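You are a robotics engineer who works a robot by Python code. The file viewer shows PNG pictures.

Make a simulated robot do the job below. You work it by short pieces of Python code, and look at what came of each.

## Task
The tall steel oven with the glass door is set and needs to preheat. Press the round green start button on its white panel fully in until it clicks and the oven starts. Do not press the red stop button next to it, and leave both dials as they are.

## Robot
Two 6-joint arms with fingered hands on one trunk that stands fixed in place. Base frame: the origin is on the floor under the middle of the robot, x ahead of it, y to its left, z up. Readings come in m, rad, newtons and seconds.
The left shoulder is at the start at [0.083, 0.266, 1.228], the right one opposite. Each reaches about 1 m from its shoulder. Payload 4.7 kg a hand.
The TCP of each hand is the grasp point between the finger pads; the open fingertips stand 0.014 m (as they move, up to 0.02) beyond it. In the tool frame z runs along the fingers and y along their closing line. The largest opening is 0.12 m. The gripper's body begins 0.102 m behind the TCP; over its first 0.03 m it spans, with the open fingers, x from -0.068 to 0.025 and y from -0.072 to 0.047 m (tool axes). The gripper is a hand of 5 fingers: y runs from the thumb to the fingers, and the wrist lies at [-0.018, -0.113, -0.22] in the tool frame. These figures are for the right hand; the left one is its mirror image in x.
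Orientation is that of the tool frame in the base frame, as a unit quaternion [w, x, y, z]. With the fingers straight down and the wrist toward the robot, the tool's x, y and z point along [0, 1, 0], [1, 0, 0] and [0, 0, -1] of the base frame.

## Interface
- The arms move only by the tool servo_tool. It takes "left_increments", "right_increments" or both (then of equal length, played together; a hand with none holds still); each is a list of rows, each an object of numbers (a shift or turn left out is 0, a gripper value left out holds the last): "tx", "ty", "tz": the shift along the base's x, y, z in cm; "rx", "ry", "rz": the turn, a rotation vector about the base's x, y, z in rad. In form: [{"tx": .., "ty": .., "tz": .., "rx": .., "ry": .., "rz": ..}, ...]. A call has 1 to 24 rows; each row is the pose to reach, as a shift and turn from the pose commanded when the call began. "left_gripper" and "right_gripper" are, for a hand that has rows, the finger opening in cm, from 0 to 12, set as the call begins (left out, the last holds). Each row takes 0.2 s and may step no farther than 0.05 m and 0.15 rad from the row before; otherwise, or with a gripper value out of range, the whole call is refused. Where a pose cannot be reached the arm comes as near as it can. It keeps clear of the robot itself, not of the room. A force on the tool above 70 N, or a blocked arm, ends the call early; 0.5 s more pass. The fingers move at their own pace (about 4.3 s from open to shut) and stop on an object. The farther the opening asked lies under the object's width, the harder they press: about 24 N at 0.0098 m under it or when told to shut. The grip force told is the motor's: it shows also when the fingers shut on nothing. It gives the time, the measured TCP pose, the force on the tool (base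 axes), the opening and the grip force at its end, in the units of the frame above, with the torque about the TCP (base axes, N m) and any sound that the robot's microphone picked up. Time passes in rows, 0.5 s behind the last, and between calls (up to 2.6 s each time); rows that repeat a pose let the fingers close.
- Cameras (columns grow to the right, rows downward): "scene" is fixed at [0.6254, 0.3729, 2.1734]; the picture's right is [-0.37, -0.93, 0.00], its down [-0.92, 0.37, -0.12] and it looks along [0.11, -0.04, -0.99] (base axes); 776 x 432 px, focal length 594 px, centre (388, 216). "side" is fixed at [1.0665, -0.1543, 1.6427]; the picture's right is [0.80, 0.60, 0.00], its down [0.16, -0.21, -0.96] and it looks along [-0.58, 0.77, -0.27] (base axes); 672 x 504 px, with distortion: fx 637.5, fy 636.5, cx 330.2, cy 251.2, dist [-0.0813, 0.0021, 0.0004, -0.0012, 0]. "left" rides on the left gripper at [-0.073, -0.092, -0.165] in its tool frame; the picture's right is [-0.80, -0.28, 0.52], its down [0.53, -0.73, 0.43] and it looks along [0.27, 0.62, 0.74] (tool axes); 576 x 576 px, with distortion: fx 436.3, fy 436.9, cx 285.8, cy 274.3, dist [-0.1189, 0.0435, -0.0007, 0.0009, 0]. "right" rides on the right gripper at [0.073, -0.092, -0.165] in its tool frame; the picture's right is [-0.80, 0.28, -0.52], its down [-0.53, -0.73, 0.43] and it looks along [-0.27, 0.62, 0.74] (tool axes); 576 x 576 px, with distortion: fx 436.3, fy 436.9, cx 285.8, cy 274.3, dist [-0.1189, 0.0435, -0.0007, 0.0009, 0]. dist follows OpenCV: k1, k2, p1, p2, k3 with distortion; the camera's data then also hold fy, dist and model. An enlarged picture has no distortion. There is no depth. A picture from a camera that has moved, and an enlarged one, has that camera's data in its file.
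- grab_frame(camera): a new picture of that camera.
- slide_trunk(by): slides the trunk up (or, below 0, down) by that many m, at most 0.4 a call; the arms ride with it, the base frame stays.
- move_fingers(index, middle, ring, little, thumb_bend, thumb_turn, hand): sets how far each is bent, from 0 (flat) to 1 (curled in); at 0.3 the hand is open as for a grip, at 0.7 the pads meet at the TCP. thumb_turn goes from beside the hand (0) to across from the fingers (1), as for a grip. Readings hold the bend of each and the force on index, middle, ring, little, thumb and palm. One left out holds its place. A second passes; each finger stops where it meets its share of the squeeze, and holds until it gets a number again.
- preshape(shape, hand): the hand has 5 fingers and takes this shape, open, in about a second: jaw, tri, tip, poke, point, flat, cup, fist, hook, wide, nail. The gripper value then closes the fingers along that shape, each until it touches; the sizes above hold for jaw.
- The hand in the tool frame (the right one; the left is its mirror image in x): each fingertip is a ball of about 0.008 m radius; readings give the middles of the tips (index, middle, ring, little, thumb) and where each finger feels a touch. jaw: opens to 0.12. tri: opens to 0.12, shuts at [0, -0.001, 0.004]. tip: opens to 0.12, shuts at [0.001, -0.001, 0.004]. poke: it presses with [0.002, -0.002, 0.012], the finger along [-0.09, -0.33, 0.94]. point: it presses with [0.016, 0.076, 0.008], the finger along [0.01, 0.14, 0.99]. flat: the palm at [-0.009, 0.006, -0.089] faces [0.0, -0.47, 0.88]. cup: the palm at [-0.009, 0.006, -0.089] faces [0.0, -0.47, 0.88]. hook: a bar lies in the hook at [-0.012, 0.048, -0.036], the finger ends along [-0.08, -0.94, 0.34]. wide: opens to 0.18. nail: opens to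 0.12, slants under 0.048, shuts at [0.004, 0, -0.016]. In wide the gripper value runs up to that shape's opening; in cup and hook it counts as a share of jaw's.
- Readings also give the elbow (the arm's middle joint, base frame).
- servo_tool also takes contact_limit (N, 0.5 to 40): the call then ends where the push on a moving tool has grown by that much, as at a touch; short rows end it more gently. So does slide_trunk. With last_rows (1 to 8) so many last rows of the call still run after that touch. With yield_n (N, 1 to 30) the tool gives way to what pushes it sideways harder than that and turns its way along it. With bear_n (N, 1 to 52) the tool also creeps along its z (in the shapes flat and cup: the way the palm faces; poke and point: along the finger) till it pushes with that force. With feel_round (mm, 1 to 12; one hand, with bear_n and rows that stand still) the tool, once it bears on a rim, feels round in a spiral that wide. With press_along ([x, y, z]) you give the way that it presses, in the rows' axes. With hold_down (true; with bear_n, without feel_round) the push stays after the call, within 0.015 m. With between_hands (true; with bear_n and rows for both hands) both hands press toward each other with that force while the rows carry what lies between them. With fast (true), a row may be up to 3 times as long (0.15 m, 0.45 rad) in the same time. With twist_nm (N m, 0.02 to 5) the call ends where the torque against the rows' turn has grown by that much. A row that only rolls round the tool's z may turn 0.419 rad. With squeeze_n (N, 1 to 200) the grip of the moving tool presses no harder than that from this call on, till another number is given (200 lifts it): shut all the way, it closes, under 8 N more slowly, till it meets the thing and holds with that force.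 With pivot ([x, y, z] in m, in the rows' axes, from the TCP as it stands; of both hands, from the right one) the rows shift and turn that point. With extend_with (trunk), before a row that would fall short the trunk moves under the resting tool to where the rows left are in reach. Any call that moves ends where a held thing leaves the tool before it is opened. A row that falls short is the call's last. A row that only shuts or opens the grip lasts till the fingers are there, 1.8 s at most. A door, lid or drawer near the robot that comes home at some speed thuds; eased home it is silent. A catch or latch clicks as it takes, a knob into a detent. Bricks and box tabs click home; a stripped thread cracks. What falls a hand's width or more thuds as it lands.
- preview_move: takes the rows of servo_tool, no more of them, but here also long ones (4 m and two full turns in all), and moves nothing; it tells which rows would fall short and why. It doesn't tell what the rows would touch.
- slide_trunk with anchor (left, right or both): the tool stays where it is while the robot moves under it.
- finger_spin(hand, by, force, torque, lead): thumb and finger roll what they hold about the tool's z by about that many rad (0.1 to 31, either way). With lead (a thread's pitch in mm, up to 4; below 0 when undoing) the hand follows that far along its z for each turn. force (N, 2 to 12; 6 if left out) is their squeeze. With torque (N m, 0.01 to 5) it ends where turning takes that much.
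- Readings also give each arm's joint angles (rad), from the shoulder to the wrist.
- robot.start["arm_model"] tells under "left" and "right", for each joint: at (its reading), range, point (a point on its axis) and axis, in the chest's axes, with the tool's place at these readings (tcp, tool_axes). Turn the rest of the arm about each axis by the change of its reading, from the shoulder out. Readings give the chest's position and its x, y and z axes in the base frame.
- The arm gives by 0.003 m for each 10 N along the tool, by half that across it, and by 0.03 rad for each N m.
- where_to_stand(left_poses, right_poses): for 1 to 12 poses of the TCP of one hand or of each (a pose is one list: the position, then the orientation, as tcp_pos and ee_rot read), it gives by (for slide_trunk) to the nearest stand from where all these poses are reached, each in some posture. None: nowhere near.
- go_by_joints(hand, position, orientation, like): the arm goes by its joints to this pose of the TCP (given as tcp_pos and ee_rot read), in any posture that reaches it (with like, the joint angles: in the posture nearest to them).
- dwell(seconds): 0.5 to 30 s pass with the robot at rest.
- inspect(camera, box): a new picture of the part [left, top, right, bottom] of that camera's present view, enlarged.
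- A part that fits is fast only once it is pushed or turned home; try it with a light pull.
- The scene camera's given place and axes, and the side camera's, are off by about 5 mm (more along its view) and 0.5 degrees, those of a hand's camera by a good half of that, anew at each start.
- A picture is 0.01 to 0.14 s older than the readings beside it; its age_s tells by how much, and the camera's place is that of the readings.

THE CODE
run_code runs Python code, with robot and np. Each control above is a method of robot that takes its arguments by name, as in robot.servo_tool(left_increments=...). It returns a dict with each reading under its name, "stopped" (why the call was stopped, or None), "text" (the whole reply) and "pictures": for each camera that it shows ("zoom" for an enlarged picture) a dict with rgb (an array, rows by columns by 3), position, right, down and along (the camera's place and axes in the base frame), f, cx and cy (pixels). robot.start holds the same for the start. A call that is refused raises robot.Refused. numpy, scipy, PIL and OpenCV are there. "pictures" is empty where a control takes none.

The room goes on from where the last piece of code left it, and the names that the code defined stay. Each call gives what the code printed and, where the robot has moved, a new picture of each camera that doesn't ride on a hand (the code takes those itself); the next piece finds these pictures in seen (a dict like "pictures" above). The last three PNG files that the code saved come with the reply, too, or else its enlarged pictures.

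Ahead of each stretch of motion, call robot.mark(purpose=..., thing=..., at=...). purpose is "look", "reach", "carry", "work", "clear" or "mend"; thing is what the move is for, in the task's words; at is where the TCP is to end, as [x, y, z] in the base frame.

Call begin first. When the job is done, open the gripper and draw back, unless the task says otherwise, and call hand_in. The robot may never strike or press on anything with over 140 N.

Request:
begin()

```text
The code runs in /workdir/runs/start0.
clock: 0.0
left_tcp_pos: [0.4407, 0.5518, 1.3966]
left_ee_rot: [-0.001, 0.707, 0.707, 0.0]
left_force: [-0.2, -0.8, 0.4]
left_moment: [-0.02, 0.01, 0.01]
left_grip_width: 0.1198
left_grasp_force: 0.1
left_shape: jaw
left_bend: [0.3, 0.3, 0.3, 0.3, 0.3, 0.97]
left_finger forces: [0.0, 0.0, 0.0, 0.0, 0.0, 0.1]
left_fingertips: [[-0.0075, 0.0676, 0.0041], [0.0127, 0.0683, 0.0045], [0.0329, 0.0702, 0.0003], [0.0511, 0.0679, -0.0222], [0.0001, -0.0692, 0.0026]]
left_joint angles: [0.609, 2.11, 0.0, 1.71, 2.033, -1.449, 0.295]
left_elbow: [0.0512, 0.6303, 1.4487]
right_tcp_pos: [0.6992, 0.1309, 1.4193]
right_ee_rot: [0.0, 0.707, 0.707, -0.001]
right_force: [0.0, 0.3, 0.3]
right_moment: [0.02, 0.02, -0.01]
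right_grip_width: 0.1196
right_grasp_force: 0.1
right_shape: jaw
right_bend: [0.3, 0.3, 0.3, 0.3, 0.3, 0.97]
right_finger forces: [0.0, 0.0, 0.0, 0.0, 0.0, 0.1]
right_fingertips: [[0.0066, 0.0679, 0.0044], [-0.0131, 0.068, 0.0051], [-0.0322, 0.0691, -0.0004], [-0.0509, 0.0663, -0.0221], [-0.0005, -0.0683, 0.0036]]
right_joint angles: [2.002, -0.047, 0.0, 0.754, 0.161, -2.014, 0.597]
right_elbow: [0.4426, -0.0578, 1.3986]
trunk travel left (down, up): [-0.701, 0.239]
chest position: [0.0029, 0.0037, 1.2241]
chest axes: [[1.0, 0.0004, -0.0035], [-0.0004, 1.0, -0.003], [0.0035, 0.003, 1.0]]
at 0 s; pictures: scene, side
```

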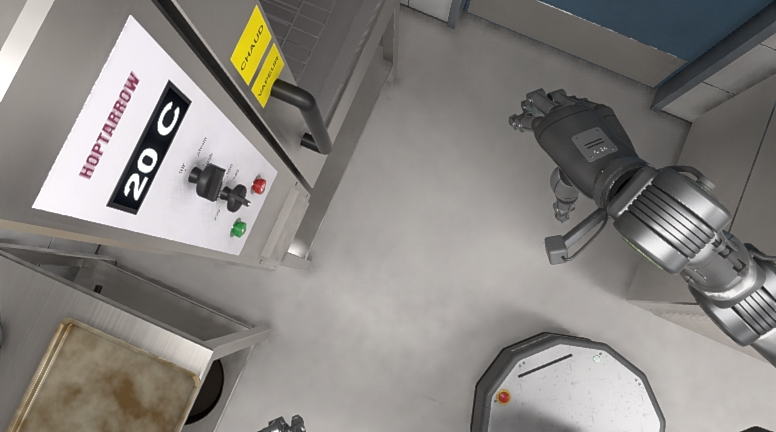

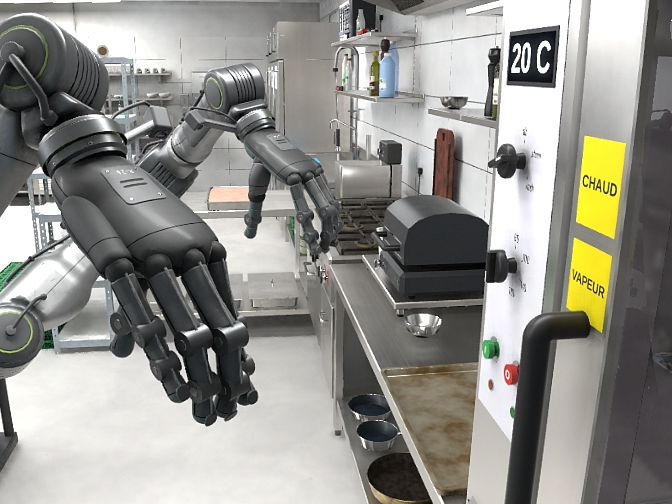

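```python
from PIL import Image
import cv2
print(robot.start.keys())
for k,v in robot.start['pictures'].items():
    print(k,{a:b for a,b in v.items() if a!='rgb'})
print(robot.start['arm_model'])
z1=robot.inspect(camera='scene',box=[170,140,310,260])
z2=robot.inspect(camera='side',box=[450,300,570,440])
for z in (z1,z2):
    print({a:b for a,b in z['pictures']['zoom'].items() if a!='rgb'}, z['pictures']['zoom']['rgb'].shape)
    print(z['text'])
```

```text
dict_keys(['stopped', 'text', 'clock', 'left_tcp_pos', 'left_ee_rot', 'left_force', 'left_moment', 'left_grip_width', 'left_grasp_force', 'left_shape', 'left_bend', 'left_finger forces', 'left_fingertips', 'left_joint angles', 'left_elbow', 'right_tcp_pos', 'right_ee_rot', 'right_force', 'right_moment', 'right_grip_width', 'right_grasp_force', 'right_shape', 'right_bend', 'right_finger forces', 'right_fingertips', 'right_joint angles', 'right_elbow', 'trunk travel left (down, up)', 'chest position', 'chest axes', 'pictures', 'arm_model'])
scene {'position': array([0.6254, 0.3729, 2.1734]), 'right': array([-0.371 , -0.9286,  0.    ]), 'down': array([-0.9221,  0.3684, -0.1187]), 'along': array([ 0.1102, -0.044 , -0.9929]), 'f': 593.5, 'cx': 388.0, 'cy': 216.0, 'age_s': 0.071}
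right {'position': array([0.6072, 0.2045, 1.5863]), 'right': array([ 0.2793, -0.8029,  0.5267]), 'down': array([-0.7325, -0.5328, -0.4238]), 'along': array([ 0.6208, -0.2674, -0.7369]), 'f': 436.3, 'cx': 285.8, 'cy': 274.3, 'fy': 436.9, 'dist': array([-0.1189,  0.0435, -0.0007,  0.0009,  0.    ]), 'model': 'radial', 'age_s': 0.025}
left {'position': array([0.3484, 0.4797, 1.562 ]), 'right': array([-0.2797, -0.8044, -0.5242]), 'down': array([-0.7329,  0.5315, -0.4246]), 'along': array([ 0.6202,  0.2655, -0.7382]), 'f': 436.3, 'cx': 285.8, 'cy': 274.3, 'fy': 436.9, 'dist': array([-0.1189,  0.0435, -0.0007,  0.0009,  0.    ]), 'model': 'radial', 'age_s': 0.023}
side {'position': array([ 1.0665, -0.1543,  1.6427]), 'right': array([0.7982, 0.6024, 0.    ]), 'down': array([ 0.1616, -0.2141, -0.9634]), 'along': array([-0.5803,  0.769 , -0.2682]), 'f': 637.5, 'cx': 330.2, 'cy': 251.2, 'fy': 636.5, 'dist': array([-0.0813,  0.0021,  0.0004, -0.0012,  0.    ]), 'model': 'radial', 'age_s': 0.122}
{'left': {'at': [0.60895, 2.10923, 0.0, 1.71025, 2.03401, -1.44827, 0.29444], 'range': [[-1.15192, 2.96706], [-0.40143, 2.56563], [0.0, 0.0], [0.03491, 2.51327], [-2.86234, 2.86234], [-2.00713, 2.00713], [-3.00197, 3.00197]], 'point': [[0.0657, 0.1875, 0.0011], [0.0784, 0.2619, 0.0052], [0.0609, 0.3733, 0.066], [0.0466, 0.6277, 0.2256], [0.1324, 0.6245, 0.2931], [0.3163, 0.5603, 0.3989], [0.3497, 0.5605, 0.3552]], 'axis': [[0.001, -0.9544, -0.2984], [0.8184, -0.1707, 0.5488], [0.0, 0.0, 0.0], [0.5582, 0.4633, -0.6883], [-0.8294, 0.2899, -0.4775], [-0.2301, -0.9562, -0.181], [-0.6065, -0.0046, 0.795]], 'slides': [False, False, False, False, False, False, False], 'tcp': [0.431, 0.5436, 0.1792], 'tool_axes': [[-0.0007, 1.0, 0.0052], [1.0, 0.0006, 0.0059], [0.0059, 0.0052, -1.0]]}, 'right': {'at':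 [2.00119, -0.04782, 0.0, 0.75381, 0.16022, -2.01376, 0.59603], 'range': [[-1.15192, 2.96706], [-0.40143, 2.56563], [0.0, 0.0], [0.03491, 2.51327], [-2.86234, 2.86234], [-2.00713, 2.00713], [-3.00197, 3.00197]], 'point': [[0.0657, -0.195, 0.0], [0.0859, -0.2613, 0.0301], [0.1952, -0.2048, 0.0657], [0.4366, -0.0645, 0.177], [0.5004, -0.0085, 0.2459], [0.5745, 0.1031, 0.4225], [0.6079, 0.1033, 0.3788]], 'axis': [[-0.001, -0.9562, 0.2926], [0.4203, -0.2659, -0.8675], [0.0, 0.0, 0.0], [0.3083, -0.8574, 0.4122], [0.3345, 0.5033, 0.7967], [0.4465, -0.8292, 0.3364], [0.6065, 0.004, -0.7951]], 'slides': [False, False, False, False, False, False, False], 'tcp': [0.6892, 0.122, 0.2029], 'tool_axes': [[-0.0001, 1.0, 0.0049], [1.0, 0.0001, 0.0058], [0.0058, 0.0049, -1.0]]}}
{'position': array([0.6254, 0.3729, 2.1734]), 'right': array([-0.371 , -0.9286,  0.    ]), 'down': array([-0.9221,  0.3684, -0.1187]), 'along': array([ 0.1102, -0.044 , -0.9929]), 'f': 2136.4, 'cx': 920.8, 'cy': 273.6, 'age_s': 0.071} (432, 776, 3)
3.60 times; it has an f, cx and cy of its own
{'position': array([ 1.0665, -0.1543,  1.6427]), 'right': array([0.7982, 0.6024, 0.    ]), 'down': array([ 0.1616, -0.2141, -0.9634]), 'along': array([-0.5803,  0.769 , -0.2682]), 'f': 2241.2, 'cx': -306.1, 'cy': -172.6, 'age_s': 0.122} (506, 672, 3)
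3.52 times; it has an f, cx and cy of its own
at 0 s; pictures: 002_zoom.png, 003_zoom.png
```

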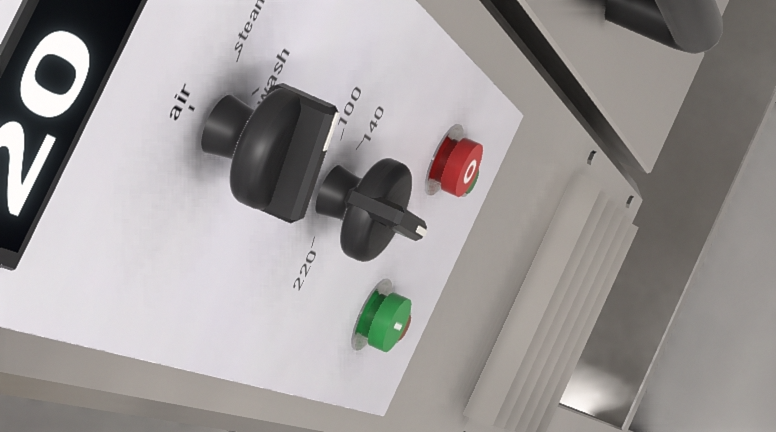

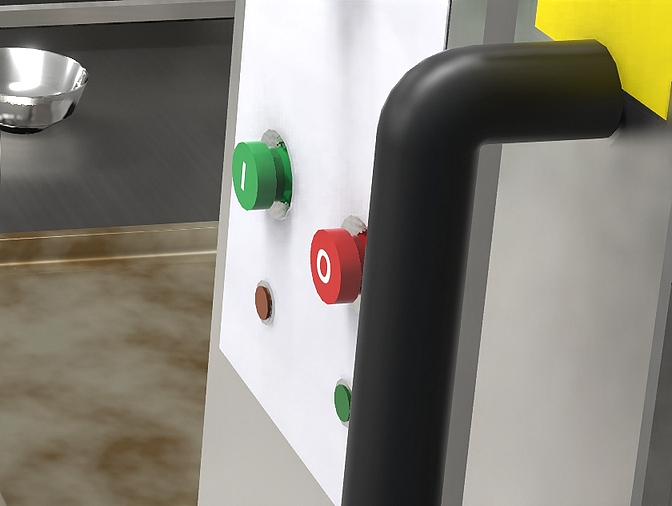

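```python
def ray(c,uv):
    fy=c.get('fy',c['f'])
    if 'dist' in c:
        K=np.array([[c['f'],0,c['cx']],[0,fy,c['cy']],[0,0,1]])
        x,y=cv2.undistortPoints(np.array([[uv]],float),K,np.array(c['dist']))[0,0]
    else:
        x=(uv[0]-c['cx'])/c['f'];y=(uv[1]-c['cy'])/fy
    d=x*np.array(c['right'])+y*np.array(c['down'])+np.array(c['along'])
    return np.array(c['position']),d/np.linalg.norm(d)
def tri(*rs):
    A=sum(np.eye(3)-np.outer(d,d) for p,d in rs);b=sum((np.eye(3)-np.outer(d,d))@p for p,d in rs)
    X=np.linalg.solve(A,b)
    return X,[round(float(np.linalg.norm(np.cross(X-p,d))),4) for p,d in rs]
def proj(c,X):
    v=np.array(X)-c['position'];v=np.array([v@c['right'],v@c['down'],v@c['along']])
    K=np.array([[c['f'],0,c['cx']],[0,c.get('fy',c['f']),c['cy']],[0,0,1]])
    return cv2.projectPoints(v[None],np.zeros(3),np.zeros(3),K,np.array(c.get('dist',np.zeros(5))))[0][0,0]
np.set_printoptions(precision=4,suppress=True)
Z1=z1['pictures']['zoom'];Z2=z2['pictures']['zoom']
SC=robot.start['pictures']['scene'];SI=robot.start['pictures']['side']
print('green',tri(ray(Z1,(398,326)),ray(Z2,(243,176))))
print('red',tri(ray(Z1,(470,171)),ray(Z2,(323,266))))
print('corner BL',tri(ray(Z1,(385,415)),ray(Z2,(219,347))))
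for n,a,b in [('dispTL',(107,206),(510,31)),('dispTR',(169,80),(560,25)),('dispBL',(136,215),(506,86)),('dispBR',(192,102),(555,87))]:
    print(n,tri(ray(SC,a),ray(SI,b)))
Image.fromarray(robot.start['pictures']['left']['rgb']).save('l.png')
Image.fromarray(robot.start['pictures']['right']['rgb']).save('r.png')
z3=robot.inspect(camera='side',box=[440,100,640,320])
Image.fromarray(z3['pictures']['zoom']['rgb']).save('dials0.png')
```

```text
green (array([0.7815, 0.5401, 1.313 ]), [0.0022, 0.0022])
red (array([0.8304, 0.491 , 1.3127]), [0.0023, 0.0023])
corner BL (array([0.7622, 0.5763, 1.2243]), [0.0021, 0.0021])
dispTL (array([0.7753, 0.5638, 1.6917]), [0.0034, 0.0034])
dispTR (array([0.8586, 0.4813, 1.6901]), [0.0035, 0.0035])
dispBL (array([0.7748, 0.5651, 1.6311]), [0.0024, 0.0024])
dispBR (array([0.8579, 0.4813, 1.6319]), [0.0036, 0.0036])
at 0 s; pictures: l.png, r.png, dials0.png
```

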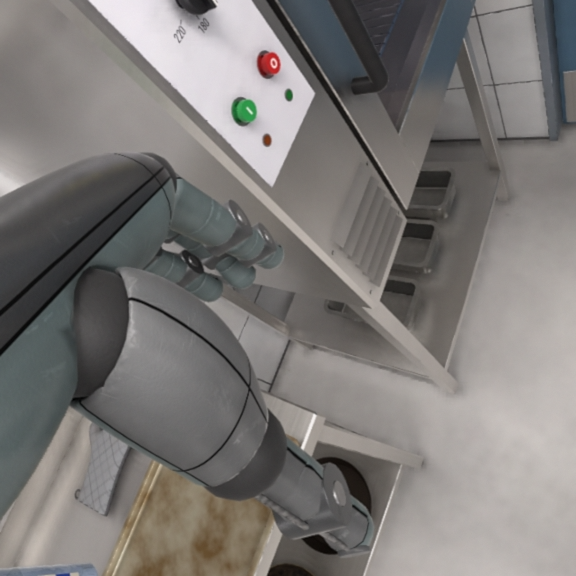

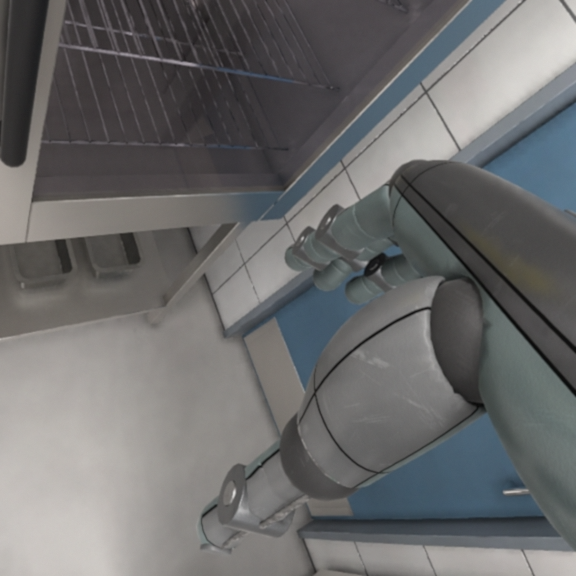

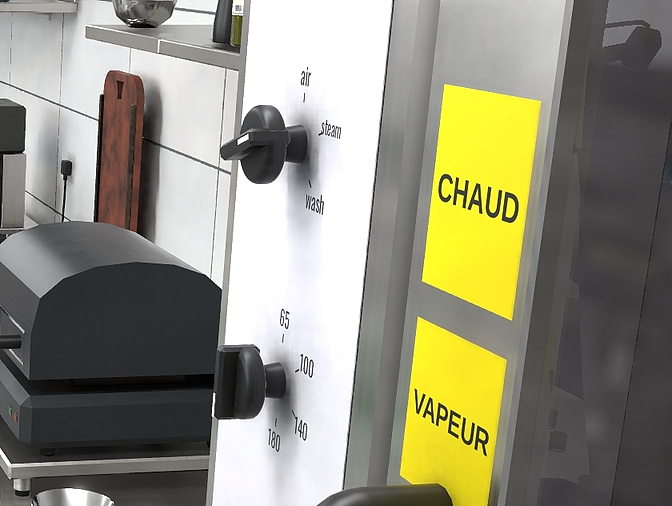

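```python
from scipy.spatial.transform import Rotation as R
z4=robot.inspect(camera='left',box=[210,40,330,190]);Z4=z4['pictures']['zoom']
Image.fromarray(Z4['rgb']).save('l.png')
L0=robot.start['pictures']['left']
print('green3',tri(ray(Z1,(398,326)),ray(Z2,(243,176)),ray(L0,(248.5,111.5))))
print('red3',tri(ray(Z1,(470,171)),ray(Z2,(323,266)),ray(L0,(273,64))))
Z3=z3['pictures']['zoom']
print('dial low top tip',tri(ray(Z1,(405,214)),ray(Z3,(219,347))))
print('handle bend',tri(ray(SC,(307,103)),ray(SI,(540,330))))
p,d=ray(SC,(213,350))
for zz in (0.85,0.9,0.95): print('table corner',p+d*(zz-p[2])/d[2])
def Rq(q): return R.from_quat([q[1],q[2],q[3],q[0]])
def qR(r): q=r.as_quat(); return [q[3],q[0],q[1],q[2]]
n=np.array([0.708,0.706,0]);n/=np.linalg.norm(n);up=np.array([0,0,1.]);lf=np.cross(up,n)
G=np.array([0.7815,0.5401,1.313])
tip=np.array([-0.016,0.076,0.008])
def ori(pitch_deg):
    a=np.radians(pitch_deg)
    z=n*np.cos(a)-up*np.sin(a);y=np.cross(z,lf)
    return R.from_matrix(np.c_[lf,y,z])
def row(dp,rv): return dict(tx=float(dp[0]*100),ty=float(dp[1]*100),tz=float(dp[2]*100),rx=float(rv[0]),ry=float(rv[1]),rz=float(rv[2]))
P0=np.array(robot.start['left_tcp_pos']);R0=Rq(robot.start['left_ee_rot'])
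for pit in (8,15,22):
    Rt=ori(pit);Pt=G-0.05*n-Rt.apply(tip)
    rv=(Rt*R0.inv()).as_rotvec()
    rows=[row((Pt-P0)*s,rv*s) for s in np.linspace(0,1,15)[1:]]+[row(Pt-P0+n*k,rv) for k in (0.03,0.065)]
    pr=robot.preview_move(left_increments=rows)
    print(pit,Pt,rv,np.linalg.norm(rv),pr['text'])
```

```text
green3 (array([0.7812, 0.5414, 1.3124]), [0.0027, 0.002, 0.0012])
red3 (array([0.8304, 0.492 , 1.3124]), [0.0027, 0.002, 0.0011])
dial low top tip (array([0.7924, 0.4981, 1.4517]), [0.0027, 0.0027])
handle bend (array([0.8927, 0.3849, 1.4178]), [0.0055, 0.0055])
table corner [0.6402 0.7791 0.85  ]
table corner [0.6396 0.7638 0.9   ]
table corner [0.6391 0.7484 0.95  ]
8 [0.7217 0.5031 1.2389] [ 0.5583 -1.3536  0.6416] 1.5985881502662296 left hand would fall short: row 2, 3, 4, 5, 6, 7, 8, 9, 10, 11, 12, 13 (row 2: the arm can't take that pose from this posture; short by 0.022 m and 0.105 rad; another posture of the arm reaches the last pose; with extend_with the robot looks for a place from which the rows are in reach)
left fingertips at the last pose, as now bent (base frame): [[0.78, 0.553, 1.306], [0.767, 0.567, 1.306], [0.749, 0.578, 1.308], [0.721, 0.575, 1.309], [0.761, 0.543, 1.171]]
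15 [0.7154 0.4968 1.2417] [ 0.5109 -1.239   0.6654] 1.4963146062397221 left hand would fall short: row 2, 3, 4, 5, 6, 7, 8, 9 (row 2: the arm can't take that pose from this posture; short by 0.019 m and 0.087 rad; another posture of the arm reaches the last pose; with extend_with the robot looks for a place from which the rows are in reach)
left fingertips at the last pose, as now bent (base frame): [[0.78, 0.552, 1.307], [0.766, 0.567, 1.307], [0.749, 0.578, 1.309], [0.721, 0.575, 1.313], [0.749, 0.531, 1.175]]
22 [0.7094 0.4908 1.2455] [ 0.4634 -1.1243  0.6869] 1.396587566521774 left hand would fall short: row 2, 3, 4, 5 (row 2: the arm can't take that pose from this posture; short by 0.008 m and 0.035 rad; another posture of the arm reaches the last pose; with extend_with the robot looks for a place from which the rows are in reach)
left fingertips at the last pose, as now bent (base frame): [[0.779, 0.551, 1.308], [0.766, 0.566, 1.307], [0.749, 0.577, 1.31], [0.721, 0.575, 1.317], [0.737, 0.519, 1.181]]
at 0 s; pictures: scene, side, l.png
```

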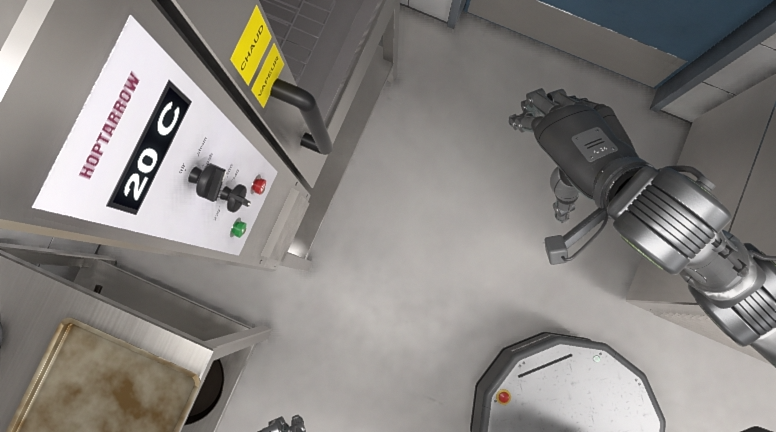

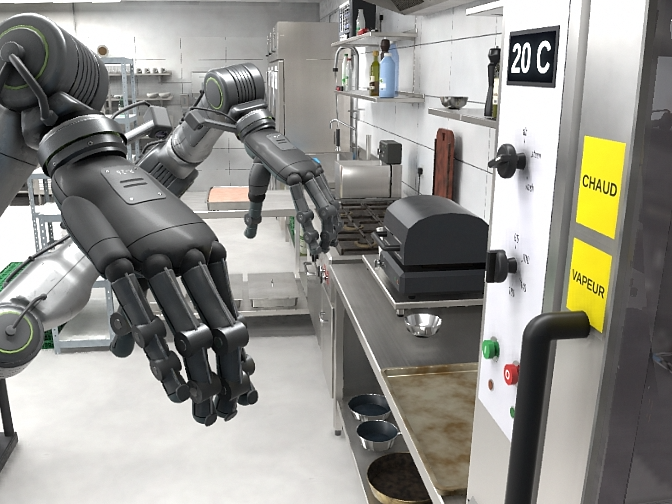

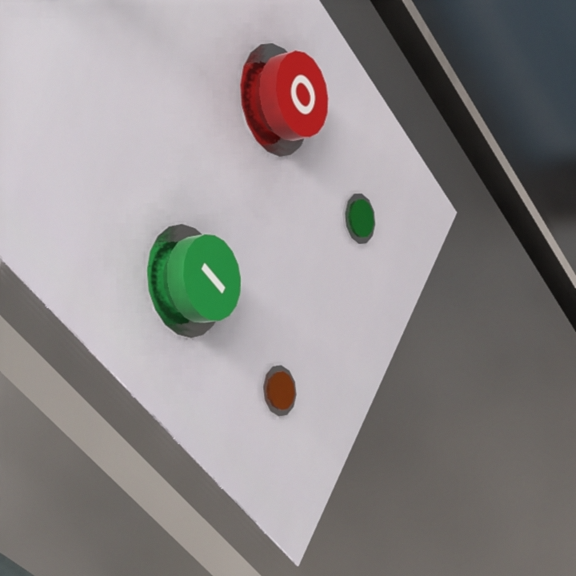

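```python
from scipy.optimize import least_squares
M=robot.start['arm_model']['left']
CP=np.array(robot.start['chest position']);CA=np.array(robot.start['chest axes']).T
q0=np.array(M['at']);lo,hi=np.array(M['range']).T
def fk(q,pts=False):
    Rm=np.eye(3);t=np.zeros(3);J=[]
    for i in range(7):
        a=np.array(M['axis'][i]);p=np.array(M['point'][i])
        J.append(CP+CA@(Rm@p+t))
        if np.linalg.norm(a)<.5: continue
        Ri=R.from_rotvec(a/np.linalg.norm(a)*(q[i]-q0[i])).as_matrix()
        t=t+Rm@(p-Ri@p);Rm=Rm@Ri
    P=CP+CA@(Rm@np.array(M['tcp'])+t);Q=R.from_matrix(CA@Rm@np.array(M['tool_axes']).T)
    return (P,Q,np.array(J)) if pts else (P,Q)
print(fk(q0)[0],P0,(fk(q0)[1]*R0.inv()).as_rotvec())
idx=[0,1,3,4,5,6]
def ik(P,Q,qs,bound=True):
    def f(x):
        q=np.zeros(7);q[idx]=x;p,r=fk(q)
        return np.r_[p-P,0.3*(r*Q.inv()).as_rotvec()]
    if bound: s=least_squares(f,np.clip(qs[idx],lo[idx]+1e-4,hi[idx]-1e-4),bounds=(lo[idx],hi[idx]))
    else: s=least_squares(f,qs[idx])
    q=np.zeros(7);q[idx]=s.x;return q,np.linalg.norm(s.fun)
rng=np.random.default_rng(0)
for pit in (8,15,22):
    Rt=ori(pit);Pt=G-0.05*n-Rt.apply(tip);rv=(Rt*R0.inv()).as_rotvec()
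    print('pitch',pit)
    q=q0.copy()
    for s in np.linspace(0,1,29)[1:]:
        q,e=ik(P0+(Pt-P0)*s,R.from_rotvec(rv*s)*R0,q,False)
        if round(s*28)%2==0: print(round(s,2),q.round(2),round(e,4),fk(q,True)[2][3])
    sols=[]
    for k in range(30):
        q,e=ik(Pt,Rt,rng.uniform(lo,hi))
        if e<1e-4 and not any(np.abs(q-s).max()<.01 for s in sols): sols.append(q);print(' sol',q.round(2),fk(q,True)[2][3])
```

```text
[0.4343 0.548  1.4002] [0.4407 0.5518 1.3966] [ 0.0008 -0.0038  0.001 ]
pitch 8
0.07 [ 0.74  1.95  0.    1.81  1.8  -1.5   0.44] 0.0 [0.0844 0.6578 1.4007]
0.14 [ 0.73  1.92  0.    1.89  1.67 -1.45  0.54] 0.0057 [0.0927 0.6613 1.3923]
0.21 [ 0.69  1.92  0.    1.98  1.53 -1.36  0.67] 0.009 [0.0937 0.6617 1.3911]
0.29 [ 0.63  1.92  0.    2.07  1.36 -1.29  0.81] 0.0089 [0.095  0.6622 1.3895]
0.36 [ 0.55  1.92  0.    2.15  1.17 -1.23  0.97] 0.0048 [0.0964 0.6628 1.3874]
0.43 [ 0.32  2.1   0.    2.22  0.95 -1.03  1.29] 0.0 [0.076  0.6345 1.4446]
0.5 [ 0.08  2.3   0.    2.25  0.64 -0.94  1.73] 0.0 [0.0887 0.5836 1.512 ]
0.57 [-0.13  2.48  0.    2.27  0.39 -1.02  2.13] 0.0 [0.1304 0.5298 1.5563]
0.64 [-0.32  2.65  0.    2.27  0.26 -1.17  2.44] 0.0 [0.1879 0.4739 1.5782]
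0.71 [-0.49  2.82  0.    2.24  0.24 -1.33  2.67] 0.0 [0.2497 0.4194 1.5779]
0.79 [-0.64  2.96  0.    2.19  0.3  -1.47  2.85] 0.0 [0.3066 0.3697 1.5593]
0.86 [-0.77  3.09  0.    2.1   0.41 -1.58  2.98] 0.0 [0.3541 0.3276 1.5285]
0.93 [-0.88  3.19  0.    2.    0.54 -1.65  3.06] 0.0 [0.3913 0.2945 1.4909]
1.0 [-0.99  3.28  0.    1.87  0.67 -1.7   3.11] 0.0 [0.4196 0.271  1.45  ]
 sol [ 0.56  0.48  0.    1.98 -0.98 -1.01  0.83] [0.3293 0.4407 0.9263]
 sol [ 0.56  0.48  0.    1.98  2.16  1.01 -2.31] [0.3293 0.4407 0.9264]
pitch 15
0.07 [ 0.67  2.01  0.    1.8   1.85 -1.44  0.42] 0.0 [0.0703 0.6495 1.418 ]
0.14 [ 0.74  1.92  0.    1.89  1.68 -1.46  0.54] 0.0033 [0.0926 0.6613 1.3923]
0.21 [ 0.69  1.92  0.    1.97  1.55 -1.38  0.66] 0.0055 [0.0937 0.6616 1.3912]
0.29 [ 0.64  1.92  0.    2.05  1.4  -1.31  0.8 ] 0.0047 [0.0948 0.6621 1.3897]
0.36 [ 0.57  1.92  0.    2.13  1.22 -1.25  0.95] 0.0003 [0.0961 0.6627 1.3879]
0.43 [ 0.29  2.17  0.    2.19  1.03 -0.97  1.3 ] 0.0 [0.0698 0.617  1.4715]
0.5 [ 0.09  2.34  0.    2.23  0.76 -0.9   1.68] 0.0 [0.0857 0.5737 1.5228]
0.57 [-0.1   2.5   0.    2.25  0.51 -0.95  2.07] 0.0 [0.1225 0.5248 1.5617]
0.64 [-0.27  2.65  0.    2.26  0.36 -1.07  2.38] 0.0 [0.1732 0.4724 1.5841]
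0.71 [-0.42  2.81  0.    2.24  0.32 -1.21  2.62] 0.0 [0.2295 0.4199 1.588 ]
0.79 [-0.56  2.95  0.    2.2   0.35 -1.34  2.8 ] 0.0 [0.2838 0.3704 1.5754]
0.86 [-0.68  3.07  0.    2.13  0.44 -1.44  2.93] 0.0 [0.3312 0.3268 1.5502]
0.93 [-0.79  3.18  0.    2.04  0.55 -1.52  3.03] 0.0 [0.3699 0.2909 1.5173]
1.0 [-0.9   3.27  0.    1.93  0.67 -1.57  3.08] 0.0 [0.4004 0.2636 1.4801]
 sol [ 0.6   0.49  0.    2.04 -0.83 -1.16  0.69] [0.3452 0.4389 0.9389]
 sol [ 0.6   0.49  0.    2.04  2.31  1.16 -2.45] [0.3453 0.4389 0.9391]
pitch 22
0.07 [ 0.64  2.05  0.    1.79  1.89 -1.4   0.41] 0.0 [0.0635 0.6439 1.4283]
0.14 [ 0.74  1.92  0.    1.88  1.69 -1.47  0.54] 0.0007 [0.0926 0.6613 1.3924]
0.21 [ 0.69  1.92  0.    1.96  1.57 -1.39  0.66] 0.0019 [0.0936 0.6616 1.3913]
0.29 [ 0.64  1.92  0.    2.04  1.43 -1.32  0.78] 0.0003 [0.0946 0.662  1.3899]
0.36 [ 0.43  2.1   0.    2.1   1.33 -1.06  0.99] 0.0 [0.0665 0.6329 1.4473]
0.43 [ 0.26  2.24  0.    2.15  1.13 -0.92  1.28] 0.0 [0.0663 0.6017 1.4917]
0.5 [ 0.1   2.37  0.    2.19  0.88 -0.85  1.63] 0.0 [0.0833 0.5633 1.5333]
0.57 [-0.06  2.51  0.    2.22  0.64 -0.88  1.99] 0.0 [0.1157 0.5188 1.5673]
0.64 [-0.22  2.66  0.    2.23  0.48 -0.97  2.3 ] 0.0 [0.16   0.4703 1.5891]
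0.71 [-0.36  2.8   0.    2.22  0.41 -1.08  2.54] 0.0 [0.2104 0.4205 1.5963]
0.79 [-0.49  2.93  0.    2.19  0.41 -1.2   2.73] 0.0 [0.2608 0.3722 1.5889]
0.86 [-0.6   3.06  0.    2.14  0.47 -1.3   2.87] 0.0 [0.3068 0.3281 1.5696]
0.93 [-0.71  3.17  0.    2.07  0.57 -1.37  2.97] 0.0 [0.346  0.2902 1.5419]
1.0 [-0.81  3.26  0.    1.98  0.68 -1.43  3.04] 0.0 [0.3781 0.2598 1.509 ]
 sol [ 0.66  0.5   0.    2.08 -0.72 -1.33  0.58] [0.3644 0.4387 0.9574]
 sol [ 0.66  0.5   0.    2.08  2.43  1.33 -2.56] [0.3645 0.4388 0.9576]
at 0 s; pictures: none, as the robot has not moved
```

```python
def pan(X): v=np.array(X)-G; return np.array([v@n,v@lf,v@up])
Rt=ori(15);Pt=G-0.06*n-Rt.apply(tip)
qt,e=ik(Pt,Rt,np.array([0.6,0.49,0,2.04,-0.83,-1.16,0.69]))
print(qt)
for s in np.linspace(0,1,11):
    p,r,J=fk(q0+(qt-q0)*s,True)
    print(round(s,1),'tcp',p.round(3),'tip',pan(p+r.apply(tip)).round(3),'z',r.apply([0,0,1]).round(2),'elb',J[3].round(2),'wr',J[5].round(2))
print('lower branch on the straight way')
rv=(Rt*R0.inv()).as_rotvec();q=qt.copy()
for s in np.linspace(1,0,21):
    q,e=ik(P0+(Pt-P0)*s,R.from_rotvec(rv*s)*R0,q,False);print(round(s,2),q.round(2),round(e,4))
print('rolls')
for roll in (-60,-30,0,30,45,60,75,90):
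  for pit in (15,25):
    Rb=R.from_rotvec(n*np.radians(roll))*ori(8)
    Rr=R.from_rotvec(lf*np.radians(pit-8))*Rb
    Pr=G-0.03*n-Rr.apply(tip);sols=[]
    for k in range(20):
        q,e=ik(Pr,Rr,q0 if k==0 else rng.uniform(lo,hi))
        if e<1e-4 and q[5]<0 and not any(np.abs(q-s).max()<.01 for s in sols): sols.append(q);print(roll,pit,q.round(2),fk(q,True)[2][3].round(2))
```

```text
[ 0.5974  0.4706  0.      2.0663 -0.8401 -1.1697  0.6632]
0.0 tcp [0.434 0.548 1.4  ] tip [-0.198  0.186  0.079] z [ 0.  0. -1.] elb [0.05 0.63 1.45] wr [0.32 0.57 1.62]
0.1 tcp [0.489 0.589 1.355] tip [-0.126  0.178  0.038] z [ 0.07  0.1  -0.99] elb [0.09 0.66 1.4 ] wr [0.36 0.58 1.57]
0.2 tcp [0.544 0.616 1.314] tip [-0.066  0.161  0.004] z [ 0.16  0.19 -0.97] elb [0.13 0.68 1.34] wr [0.4  0.59 1.51]
0.3 tcp [0.596 0.63  1.28 ] tip [-0.018  0.135 -0.022] z [ 0.26  0.27 -0.93] elb [0.17 0.68 1.28] wr [0.43 0.58 1.46]
0.4 tcp [0.644 0.631 1.254] tip [ 0.017  0.104 -0.039] z [ 0.37  0.34 -0.87] elb [0.21 0.68 1.23] wr [0.46 0.56 1.4 ]
0.5 tcp [0.685 0.621 1.236] tip [ 0.037  0.072 -0.046] z [ 0.47  0.4  -0.79] elb [0.24 0.66 1.17] wr [0.48 0.54 1.35]
0.6 tcp [0.716 0.602 1.226] tip [ 0.042  0.041 -0.046] z [ 0.56  0.45 -0.69] elb [0.27 0.63 1.11] wr [0.5  0.51 1.31]
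0.7 tcp [0.734 0.577 1.224] tip [ 0.034  0.017 -0.039] z [ 0.64  0.5  -0.58] elb [0.3  0.59 1.06] wr [0.52 0.47 1.27]
0.8 tcp [0.739 0.548 1.227] tip [ 0.013  0.001 -0.027] z [ 0.68  0.56 -0.47] elb [0.32 0.55 1.01] wr [0.52 0.42 1.24]
0.9 tcp [0.73  0.519 1.233] tip [-0.019 -0.005 -0.013] z [ 0.7   0.62 -0.36] elb [0.34 0.49 0.97] wr [0.53 0.38 1.21]
1.0 tcp [0.708 0.49  1.242] tip [-0.06 -0.   -0.  ] z [ 0.68  0.68 -0.26] elb [0.34 0.43 0.93] wr [0.52 0.33 1.19]
lower branch on the straight way
1.0 [ 0.6   0.47  0.    2.07 -0.84 -1.17  0.66] 0.0
0.95 [ 0.61  0.54  0.    2.14 -0.69 -1.28  0.59] 0.0
0.9 [ 0.63  0.62  0.    2.2  -0.56 -1.39  0.55] 0.0
0.85 [ 0.65  0.7   0.    2.25 -0.41 -1.51  0.54] 0.0
0.8 [ 0.67  0.8   0.    2.29 -0.27 -1.62  0.56] 0.0
0.75 [ 0.69  0.91  0.    2.32 -0.11 -1.7   0.61] 0.0
0.7 [ 0.71  1.02  0.    2.33  0.07 -1.76  0.68] 0.0
0.65 [ 0.73  1.14  0.    2.33  0.25 -1.78  0.76] 0.0
0.6 [ 0.74  1.26  0.    2.33  0.43 -1.77  0.83] 0.0
0.55 [ 0.74  1.38  0.    2.31  0.6  -1.73  0.9 ] 0.0
0.5 [ 0.73  1.5   0.    2.28  0.77 -1.65  0.94] 0.0
0.45 [ 0.72  1.62  0.    2.24  0.92 -1.56  0.96] 0.0
0.4 [ 0.68  1.75  0.    2.19  1.08 -1.44  0.95] 0.0
0.35 [ 0.58  1.92  0.    2.14  1.24 -1.26  0.94] 0.0013
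0.3 [ 0.63  1.92  0.    2.08  1.37 -1.3   0.83] 0.0045
0.25 [ 0.67  1.92  0.    2.02  1.48 -1.35  0.73] 0.0058
0.2 [ 0.7   1.92  0.    1.96  1.58 -1.4   0.64] 0.0056
0.15 [ 0.73  1.92  0.    1.9   1.67 -1.45  0.56] 0.0039
0.1 [ 0.76  1.92  0.    1.84  1.75 -1.51  0.49] 0.0009
0.05 [ 0.92  1.79  0.    1.78  1.72 -1.74  0.46] 0.0
0.0 [ 1.03  1.72  0.    1.72  1.72 -1.9   0.43] 0.0
rolls
-60 15 [ 0.91  0.27  0.    1.62 -1.23 -1.49  1.73] [0.44 0.32 1.  ]
-60 25 [ 0.98  0.29  0.    1.64 -1.11 -1.66  1.57] [0.46 0.32 1.03]
-30 15 [ 0.73  0.34  0.    1.81 -1.13 -1.26  1.25] [0.39 0.37 0.95]
-30 25 [ 0.81  0.35  0.    1.86 -0.99 -1.45  1.07] [0.42 0.37 0.98]
0 15 [ 0.61  0.52  0.    1.98 -0.82 -1.14  0.73] [0.35 0.45 0.95]
0 25 [ 0.69  0.54  0.    2.04 -0.65 -1.37  0.59] [0.37 0.45 0.97]
30 15 [ 0.56  0.78  0.    2.1  -0.39 -1.15  0.25] [0.31 0.55 1.  ]
30 25 [ 0.65  0.83  0.    2.13 -0.2  -1.38  0.21] [0.33 0.55 1.03]
45 15 [ 0.57  0.92  0.    2.12 -0.15 -1.18  0.03] [0.29 0.58 1.04]
45 25 [ 0.66  0.97  0.    2.12  0.04 -1.37  0.03] [0.31 0.59 1.07]
60 15 [ 0.6   1.03  0.    2.12  0.08 -1.21 -0.21] [0.29 0.61 1.08]
60 25 [ 0.7   1.07  0.    2.09  0.27 -1.37 -0.19] [0.3  0.61 1.11]
75 15 [ 0.67  1.1   0.    2.09  0.29 -1.28 -0.48] [0.29 0.62 1.12]
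75 25 [ 0.77  1.13  0.    2.03  0.46 -1.41 -0.47] [0.31 0.62 1.15]
90 15 [ 0.78  1.11  0.    2.03  0.44 -1.39 -0.79] [0.31 0.62 1.14]
90 25 [ 0.88  1.12  0.    1.94  0.6  -1.51 -0.78] [0.33 0.61 1.17]
at 0 s; pictures: none, as the robot has not moved
```

```python
Rt=ori(18);Pt=G-0.045*n-Rt.apply(tip)
off=P0-fk(q0)[0]
qt,e=ik(Pt,Rt,qt)
N=20
def unpack(x):
    Q=np.zeros((N+1,7));Q[0]=q0;Q[-1]=qt;Q[1:-1,idx]=x.reshape(-1,6);return Q
Pa=fk(q0)[0];rv=(Rt*R0.inv()).as_rotvec()
def cost(x):
    Q=unpack(x);r=[(np.diff(Q,2,axis=0)*3).ravel(),(np.diff(Q,axis=0)*0.6).ravel()]
    for i in range(1,N):
        p,rr=fk(Q[i]);s=i/N
        r+=[(p-(Pa+(Pt-Pa)*s))*1.5,(rr*(R.from_rotvec(rv*s)*R0).inv()).as_rotvec()*0.2]
    return np.concatenate(r)
s=least_squares(cost,np.linspace(q0,qt,N+1)[1:-1][:,idx].ravel(),max_nfev=15)
Q=unpack(s.x);rows=[]
for i in range(1,N+1):
    p,rr=fk(Q[i]);p=p+off*(1-(i/N)**2)
    rows.append(row(p-P0,(rr*R0.inv()).as_rotvec()))
    print(Q[i].round(2),p.round(3),pan(p+rr.apply(tip)).round(3))
pr=robot.preview_move(left_increments=rows)
print({k:v for k,v in pr.items() if k!='pictures'})
```

```text
[ 0.65  2.05  0.    1.77  1.92 -1.46  0.36] [0.452 0.554 1.385] [-0.179  0.178  0.066]
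[ 0.69  1.99  0.    1.83  1.81 -1.47  0.43] [0.466 0.554 1.375] [-0.168  0.17   0.059]
[ 0.72  1.94  0.    1.88  1.69 -1.48  0.49] [0.48  0.552 1.367] [-0.157  0.159  0.055]
[ 0.75  1.88  0.    1.94  1.57 -1.49  0.55] [0.496 0.55  1.36 ] [-0.147  0.147  0.051]
[ 0.77  1.81  0.    1.99  1.45 -1.51  0.6 ] [0.512 0.547 1.353] [-0.136  0.135  0.049]
[ 0.78  1.75  0.    2.04  1.33 -1.52  0.64] [0.529 0.544 1.346] [-0.126  0.122  0.047]
[ 0.78  1.69  0.    2.09  1.2  -1.54  0.68] [0.547 0.541 1.34 ] [-0.116  0.109  0.045]
[ 0.77  1.62  0.    2.14  1.07 -1.56  0.71] [0.564 0.538 1.333] [-0.107  0.096  0.043]
[ 0.76  1.55  0.    2.17  0.93 -1.57  0.73] [0.581 0.535 1.326] [-0.098  0.083  0.041]
[ 0.74  1.47  0.    2.2   0.79 -1.58  0.75] [0.598 0.531 1.319] [-0.09   0.071  0.039]
[ 0.72  1.39  0.    2.23  0.64 -1.58  0.75] [0.614 0.528 1.312] [-0.082  0.06   0.038]
[ 0.7   1.3   0.    2.24  0.49 -1.58  0.75] [0.629 0.525 1.305] [-0.075  0.05   0.036]
[ 0.68  1.21  0.    2.25  0.34 -1.56  0.75] [0.644 0.522 1.298] [-0.068  0.041  0.034]
[ 0.66  1.12  0.    2.25  0.18 -1.54  0.74] [0.658 0.52  1.291] [-0.061  0.034  0.032]
[ 0.64  1.02  0.    2.23  0.03 -1.5   0.73] [0.671 0.519 1.285] [-0.054  0.029  0.03 ]
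[ 0.63  0.92  0.    2.21 -0.13 -1.46  0.71] [0.682 0.518 1.278] [-0.048  0.026  0.027]
[ 0.63  0.81  0.    2.18 -0.29 -1.41  0.7 ] [0.693 0.517 1.27 ] [-0.043  0.022  0.022]
[ 0.62  0.71  0.    2.14 -0.45 -1.35  0.68] [0.702 0.514 1.262] [-0.04   0.018  0.016]
[ 0.62  0.6   0.    2.09 -0.61 -1.29  0.67] [0.71  0.508 1.253] [-0.04   0.011  0.009]
[ 0.63  0.5   0.    2.05 -0.78 -1.23  0.65] [0.716 0.498 1.243] [-0.045 -0.    -0.   ]
{'stopped': None, 'text': 'every row is in reach\nleft fingertips at the last pose, as now bent (base frame): [[0.737, 0.509, 1.307], [0.724, 0.524, 1.307], [0.706, 0.535, 1.31], [0.678, 0.533, 1.314], [0.702, 0.484, 1.177]]', 'every row is in reach': '', 'left fingertips at the last pose, as now bent (base frame)': [[0.737, 0.509, 1.307], [0.724, 0.524, 1.307], [0.706, 0.535, 1.31], [0.678, 0.533, 1.314], [0.702, 0.484, 1.177]]}
at 0 s; pictures: scene, side
```

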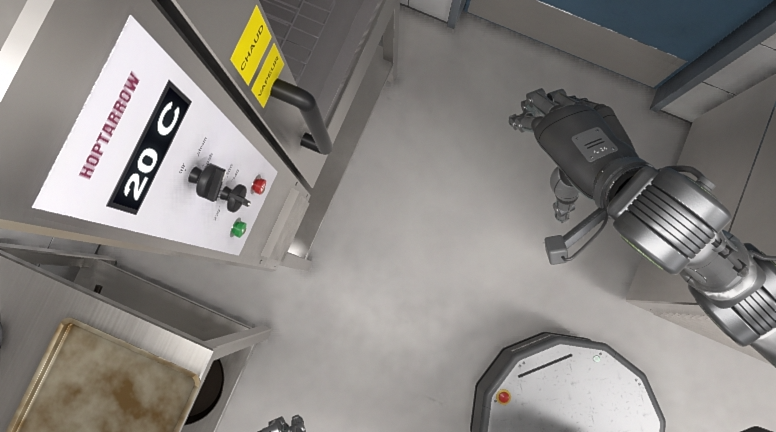

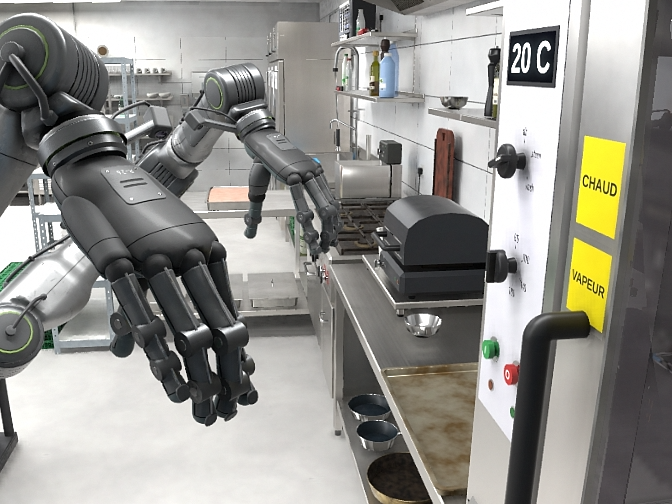

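```python
rows=[]
for i in range(1,N+1):
    p,rr=fk(Q[i]);s_=i/N;p=p+off*(1-s_**2)
    if i>8:
        u=(i-8)/12
        p=p-n*0.015*np.sin(np.pi*u**1.5)-up*0.008*np.sin(np.pi*u**1.5)
    rows.append(row(p-P0,(rr*R0.inv()).as_rotvec()))
pr=robot.preview_move(left_increments=rows);print(pr['text'])
assert 'every row is in reach' in pr['text']
robot.mark(purpose='reach',thing='green start button',at=[float(v) for v in Pt])
r=robot.preshape(shape='point',hand='left');print(r['left_fingertips'],r['left_bend'],r['stopped'])
r=robot.servo_tool(left_increments=rows);print(r['text'])
Pn=np.array(r['left_tcp_pos']);Rn=Rq(r['left_ee_rot'])
print([pan(Pn+Rn.apply(t)) for t in r['left_fingertips']])
Image.fromarray(robot.grab_frame(camera='left')['pictures']['left']['rgb']).save('l.png')
```

```text
every row is in reach
left fingertips at the last pose, as now bent (base frame): [[0.737, 0.509, 1.307], [0.724, 0.524, 1.307], [0.706, 0.535, 1.31], [0.678, 0.533, 1.314], [0.702, 0.484, 1.177]]
[[-0.0159, 0.0739, 0.0017], [0.0105, -0.0086, -0.0661], [0.0299, -0.0133, -0.0699], [0.0454, -0.0121, -0.0744], [-0.0224, 0.0402, -0.0321]] [0.26, 0.98, 0.98, 0.96, 0.97, 0.6] None
clock: 6.3
left_tcp_pos: [0.7159, 0.4988, 1.2432]
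left_ee_rot: [0.224, 0.309, 0.748, 0.542]
left_force: [0.0, -0.6, 0.1]
left_moment: [0.02, 0.02, 0.01]
left_grip_width: 0.1144
left_grasp_force: 0.1
left_shape: point
left_bend: [0.28, 1.0, 1.0, 1.0, 0.98, 0.87]
left_finger forces: [0.0, 0.1, 0.0, 0.0, 0.0, 0.0]
left_fingertips: [[-0.0157, 0.0738, -0.0003], [0.0109, -0.0081, -0.0683], [0.0299, -0.012, -0.0753], [0.0432, -0.011, -0.0786], [-0.0215, 0.0363, -0.0327]]
left_joint angles: [0.628, 0.504, 0.0, 2.075, -0.768, -1.246, 0.632]
left_elbow: [0.3544, 0.4448, 0.9517]
right_tcp_pos: [0.6998, 0.1305, 1.42]
right_ee_rot: [0.0, 0.707, 0.707, -0.001]
right_force: [-0.1, -0.4, 0.7]
right_moment: [0.0, 0.01, 0.01]
right_grip_width: 0.1196
right_grasp_force: 0.1
right_shape: jaw
right_bend: [0.3, 0.3, 0.3, 0.3, 0.3, 0.97]
right_finger forces: [0.0, 0.0, 0.0, 0.0, 0.1, 0.1]
right_fingertips: [[0.0066, 0.0679, 0.0044], [-0.0131, 0.068, 0.0051], [-0.0322, 0.0691, -0.0004], [-0.0509, 0.0663, -0.0221], [-0.0005, -0.0683, 0.0036]]
right_joint angles: [2.005, -0.051, 0.0, 0.752, 0.159, -2.016, 0.597]
right_elbow: [0.442, -0.0572, 1.4024]
left joints allow a turn about the tool's z of: [2.443, -1.571]
trunk travel left (down, up): [-0.701, 0.239]
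chest position: [0.005, 0.0013, 1.2232]
chest axes: [[1.0, 0.0, -0.0045], [0.0, 1.0, -0.0023], [0.0045, 0.0023, 1.0]]
[array([-0.0529,  0.0015,  0.0004]), array([-0.1431,  0.0278, -0.0562]), array([-0.151 ,  0.0467, -0.0578]), array([-0.1539,  0.06  , -0.0558]), array([-0.0953, -0.0045, -0.0251])]
at 6 s; pictures: scene, side, l.png
```

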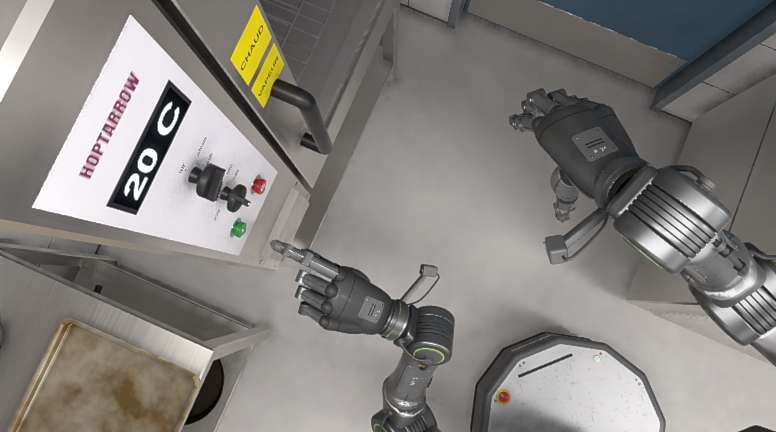

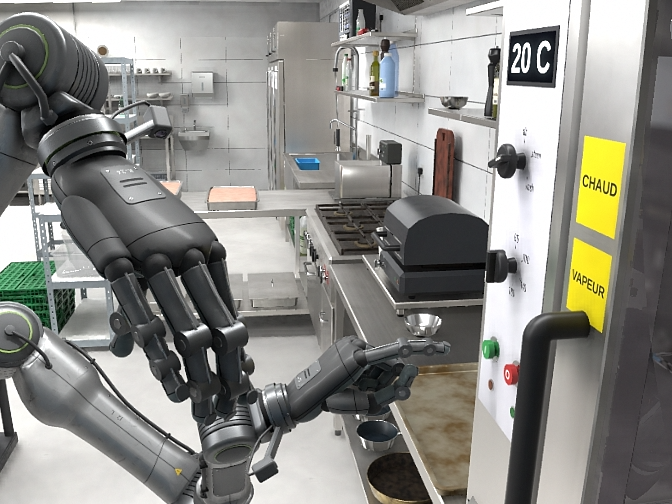

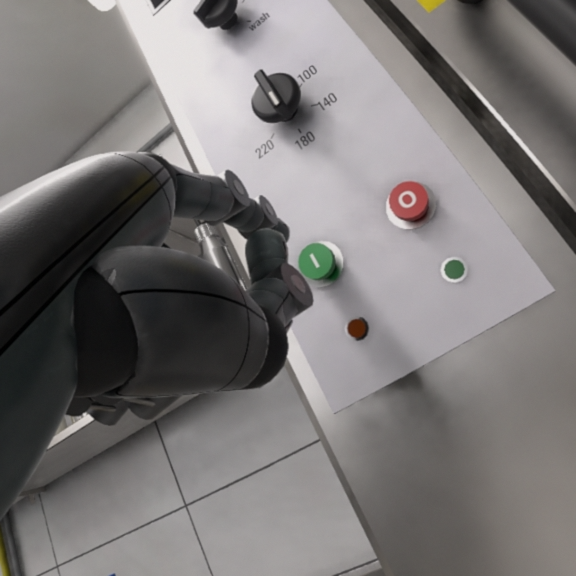

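```python
L1=robot.grab_frame(camera='left')['pictures']['left']
A=robot.inspect(camera='scene',box=[215,205,315,270])['pictures']['zoom']
B=robot.inspect(camera='side',box=[410,310,520,390])['pictures']['zoom']
T=Pn+Rn.apply(r['left_fingertips'][0])
X,e=tri(ray(Z1,(398,326)),ray(Z2,(243,176)),ray(Z4,(213,278)),ray(L1,(314.5,260.5)),ray(L1,(314.5,260.5)));print(X,e,pan(X))
X2,e=tri(ray(Z4,(213,278)),ray(L1,(314.5,260.5)));print(X2,e,pan(X2))
for c,nm in ((A,'a.png'),(B,'b.png')):
    im=c['rgb'].copy()
    for Pp,col in ((T,(255,0,0)),(T+n*0.0529,(255,255,0)),(G,(0,0,255))):
        u=proj(c,Pp);cv2.circle(im,(int(round(u[0])),int(round(u[1]))),3,col,-1)
    u=proj(c,T);cv2.circle(im,(int(round(u[0])),int(round(u[1]))),int(c['f']*0.008/((T-c['position'])@c['along'])),(255,0,0),1)
    Image.fromarray(im).save(nm)
```

```text
[0.7815 0.5415 1.3113] [0.0026, 0.0023, 0.0009, 0.0009, 0.0009] [ 0.001   0.0009 -0.0017]
[0.7823 0.542  1.3113] [0.0008, 0.0008] [ 0.0019  0.0008 -0.0017]
at 6 s; pictures: a.png, b.png
```

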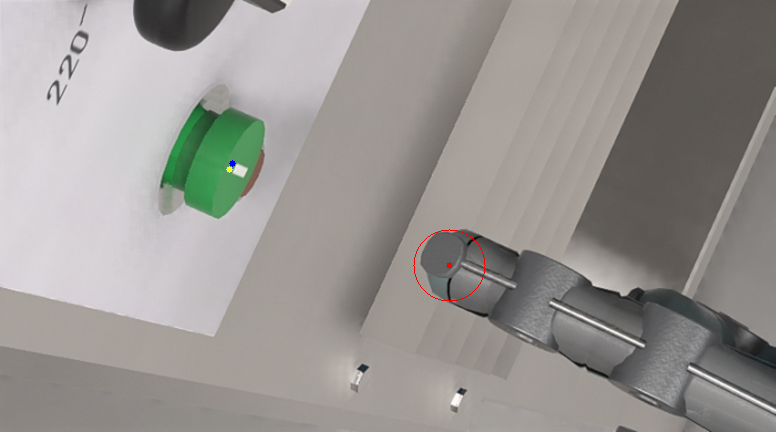

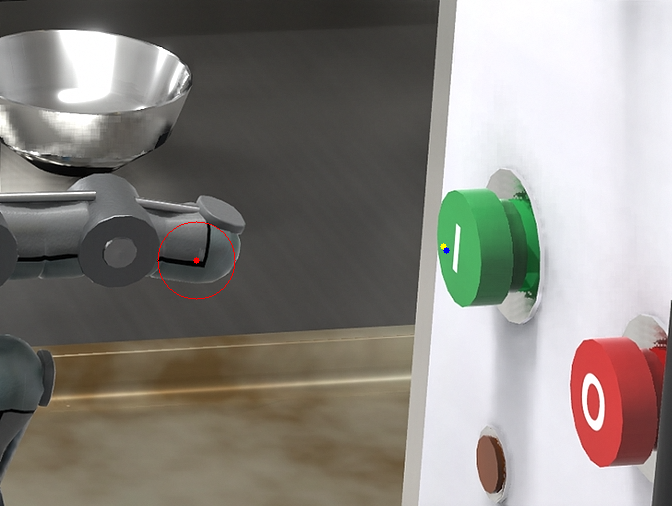

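```python
corr=-up*0.0015-lf*0.0005
ds=[0.01,0.02,0.03,0.038,0.042]+list(np.arange(0.044,0.0621,0.002))
rows=[row(n*d+corr*min(1,d/0.03),np.zeros(3)) for d in ds]
robot.mark(purpose='work',thing='green start button',at=[float(v) for v in Pn+n*0.055+corr])
r=robot.servo_tool(left_increments=rows,contact_limit=16);print(r['stopped']);print(r['text'])
P2=np.array(r['left_tcp_pos']);R2=Rq(r['left_ee_rot'])
print(pan(P2+R2.apply(r['left_fingertips'][0])),np.array(r['left_force'])@n)
Image.fromarray(robot.inspect(camera='side',box=[440,320,560,430])['pictures']['zoom']['rgb']).save('b.png')
Image.fromarray(robot.grab_frame(camera='left')['pictures']['left']['rgb']).save('l.png')
```

```text
stopped in row 15 (left hand): the force on the tool changed by as much as was asked; the commanded pose now lies on the row's line, as far along as the tool got
clock: 10.7
left_tcp_pos: [0.7551, 0.5343, 1.2414]
left_ee_rot: [0.231, 0.308, 0.739, 0.553]
left_force: [-2.6, -1.6, -1.1]
left_moment: [0.14, -0.19, 0.0]
left_grip_width: 0.0002
left_grasp_force: 0.0
left_shape: point
left_bend: [0.26, 1.0, 1.0, 1.0, 0.98, 0.87]
left_finger forces: [3.1, 0.1, 0.0, 0.0, 0.0, 0.0]
left_fingertips: [[-0.018, 0.077, -0.001], [0.0109, -0.0081, -0.0683], [0.0299, -0.012, -0.0753], [0.0432, -0.011, -0.0786], [-0.0215, 0.0363, -0.0327]]
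left_touch: [[-0.0143, 0.0853, 0.005], -, -, -, -]
left_joint angles: [0.637, 0.578, 0.0, 1.916, -0.768, -1.131, 0.775]
left_elbow: [0.3521, 0.467, 0.9663]
right_tcp_pos: [0.7005, 0.131, 1.4207]
right_ee_rot: [0.0, 0.707, 0.707, -0.002]
right_force: [0.1, 0.5, -1.4]
right_moment: [-0.01, 0.03, 0.02]
right_grip_width: 0.1196
right_grasp_force: 0.0
right_shape: jaw
right_bend: [0.3, 0.3, 0.3, 0.3, 0.3, 0.97]
right_finger forces: [0.1, 0.1, 0.1, 0.0, 0.1, 0.0]
right_fingertips: [[0.0066, 0.0679, 0.0044], [-0.0131, 0.068, 0.0051], [-0.0322, 0.0691, -0.0004], [-0.0509, 0.0663, -0.0221], [-0.0005, -0.0683, 0.0036]]
right_joint angles: [2.005, -0.051, 0.0, 0.749, 0.161, -2.012, 0.597]
right_elbow: [0.4394, -0.0609, 1.4022]
left joints allow a turn about the tool's z of: [2.618, -1.745]
trunk travel left (down, up): [-0.701, 0.239]
chest position: [0.0054, 0.0014, 1.2232]
chest axes: [[1.0, 0.0001, -0.0046], [-0.0001, 1.0, -0.0022], [0.0046, 0.0022, 1.0]]
heard: click
stopped in row 15 (left hand): the force on the tool changed by as much as was asked; the commanded pose now lies on the row's line, as far along as the tool got
[-0.0021 -0.0035  0.0026] -2.9708456602760696
at 11 s; pictures: scene, side, b.png, l.png
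```

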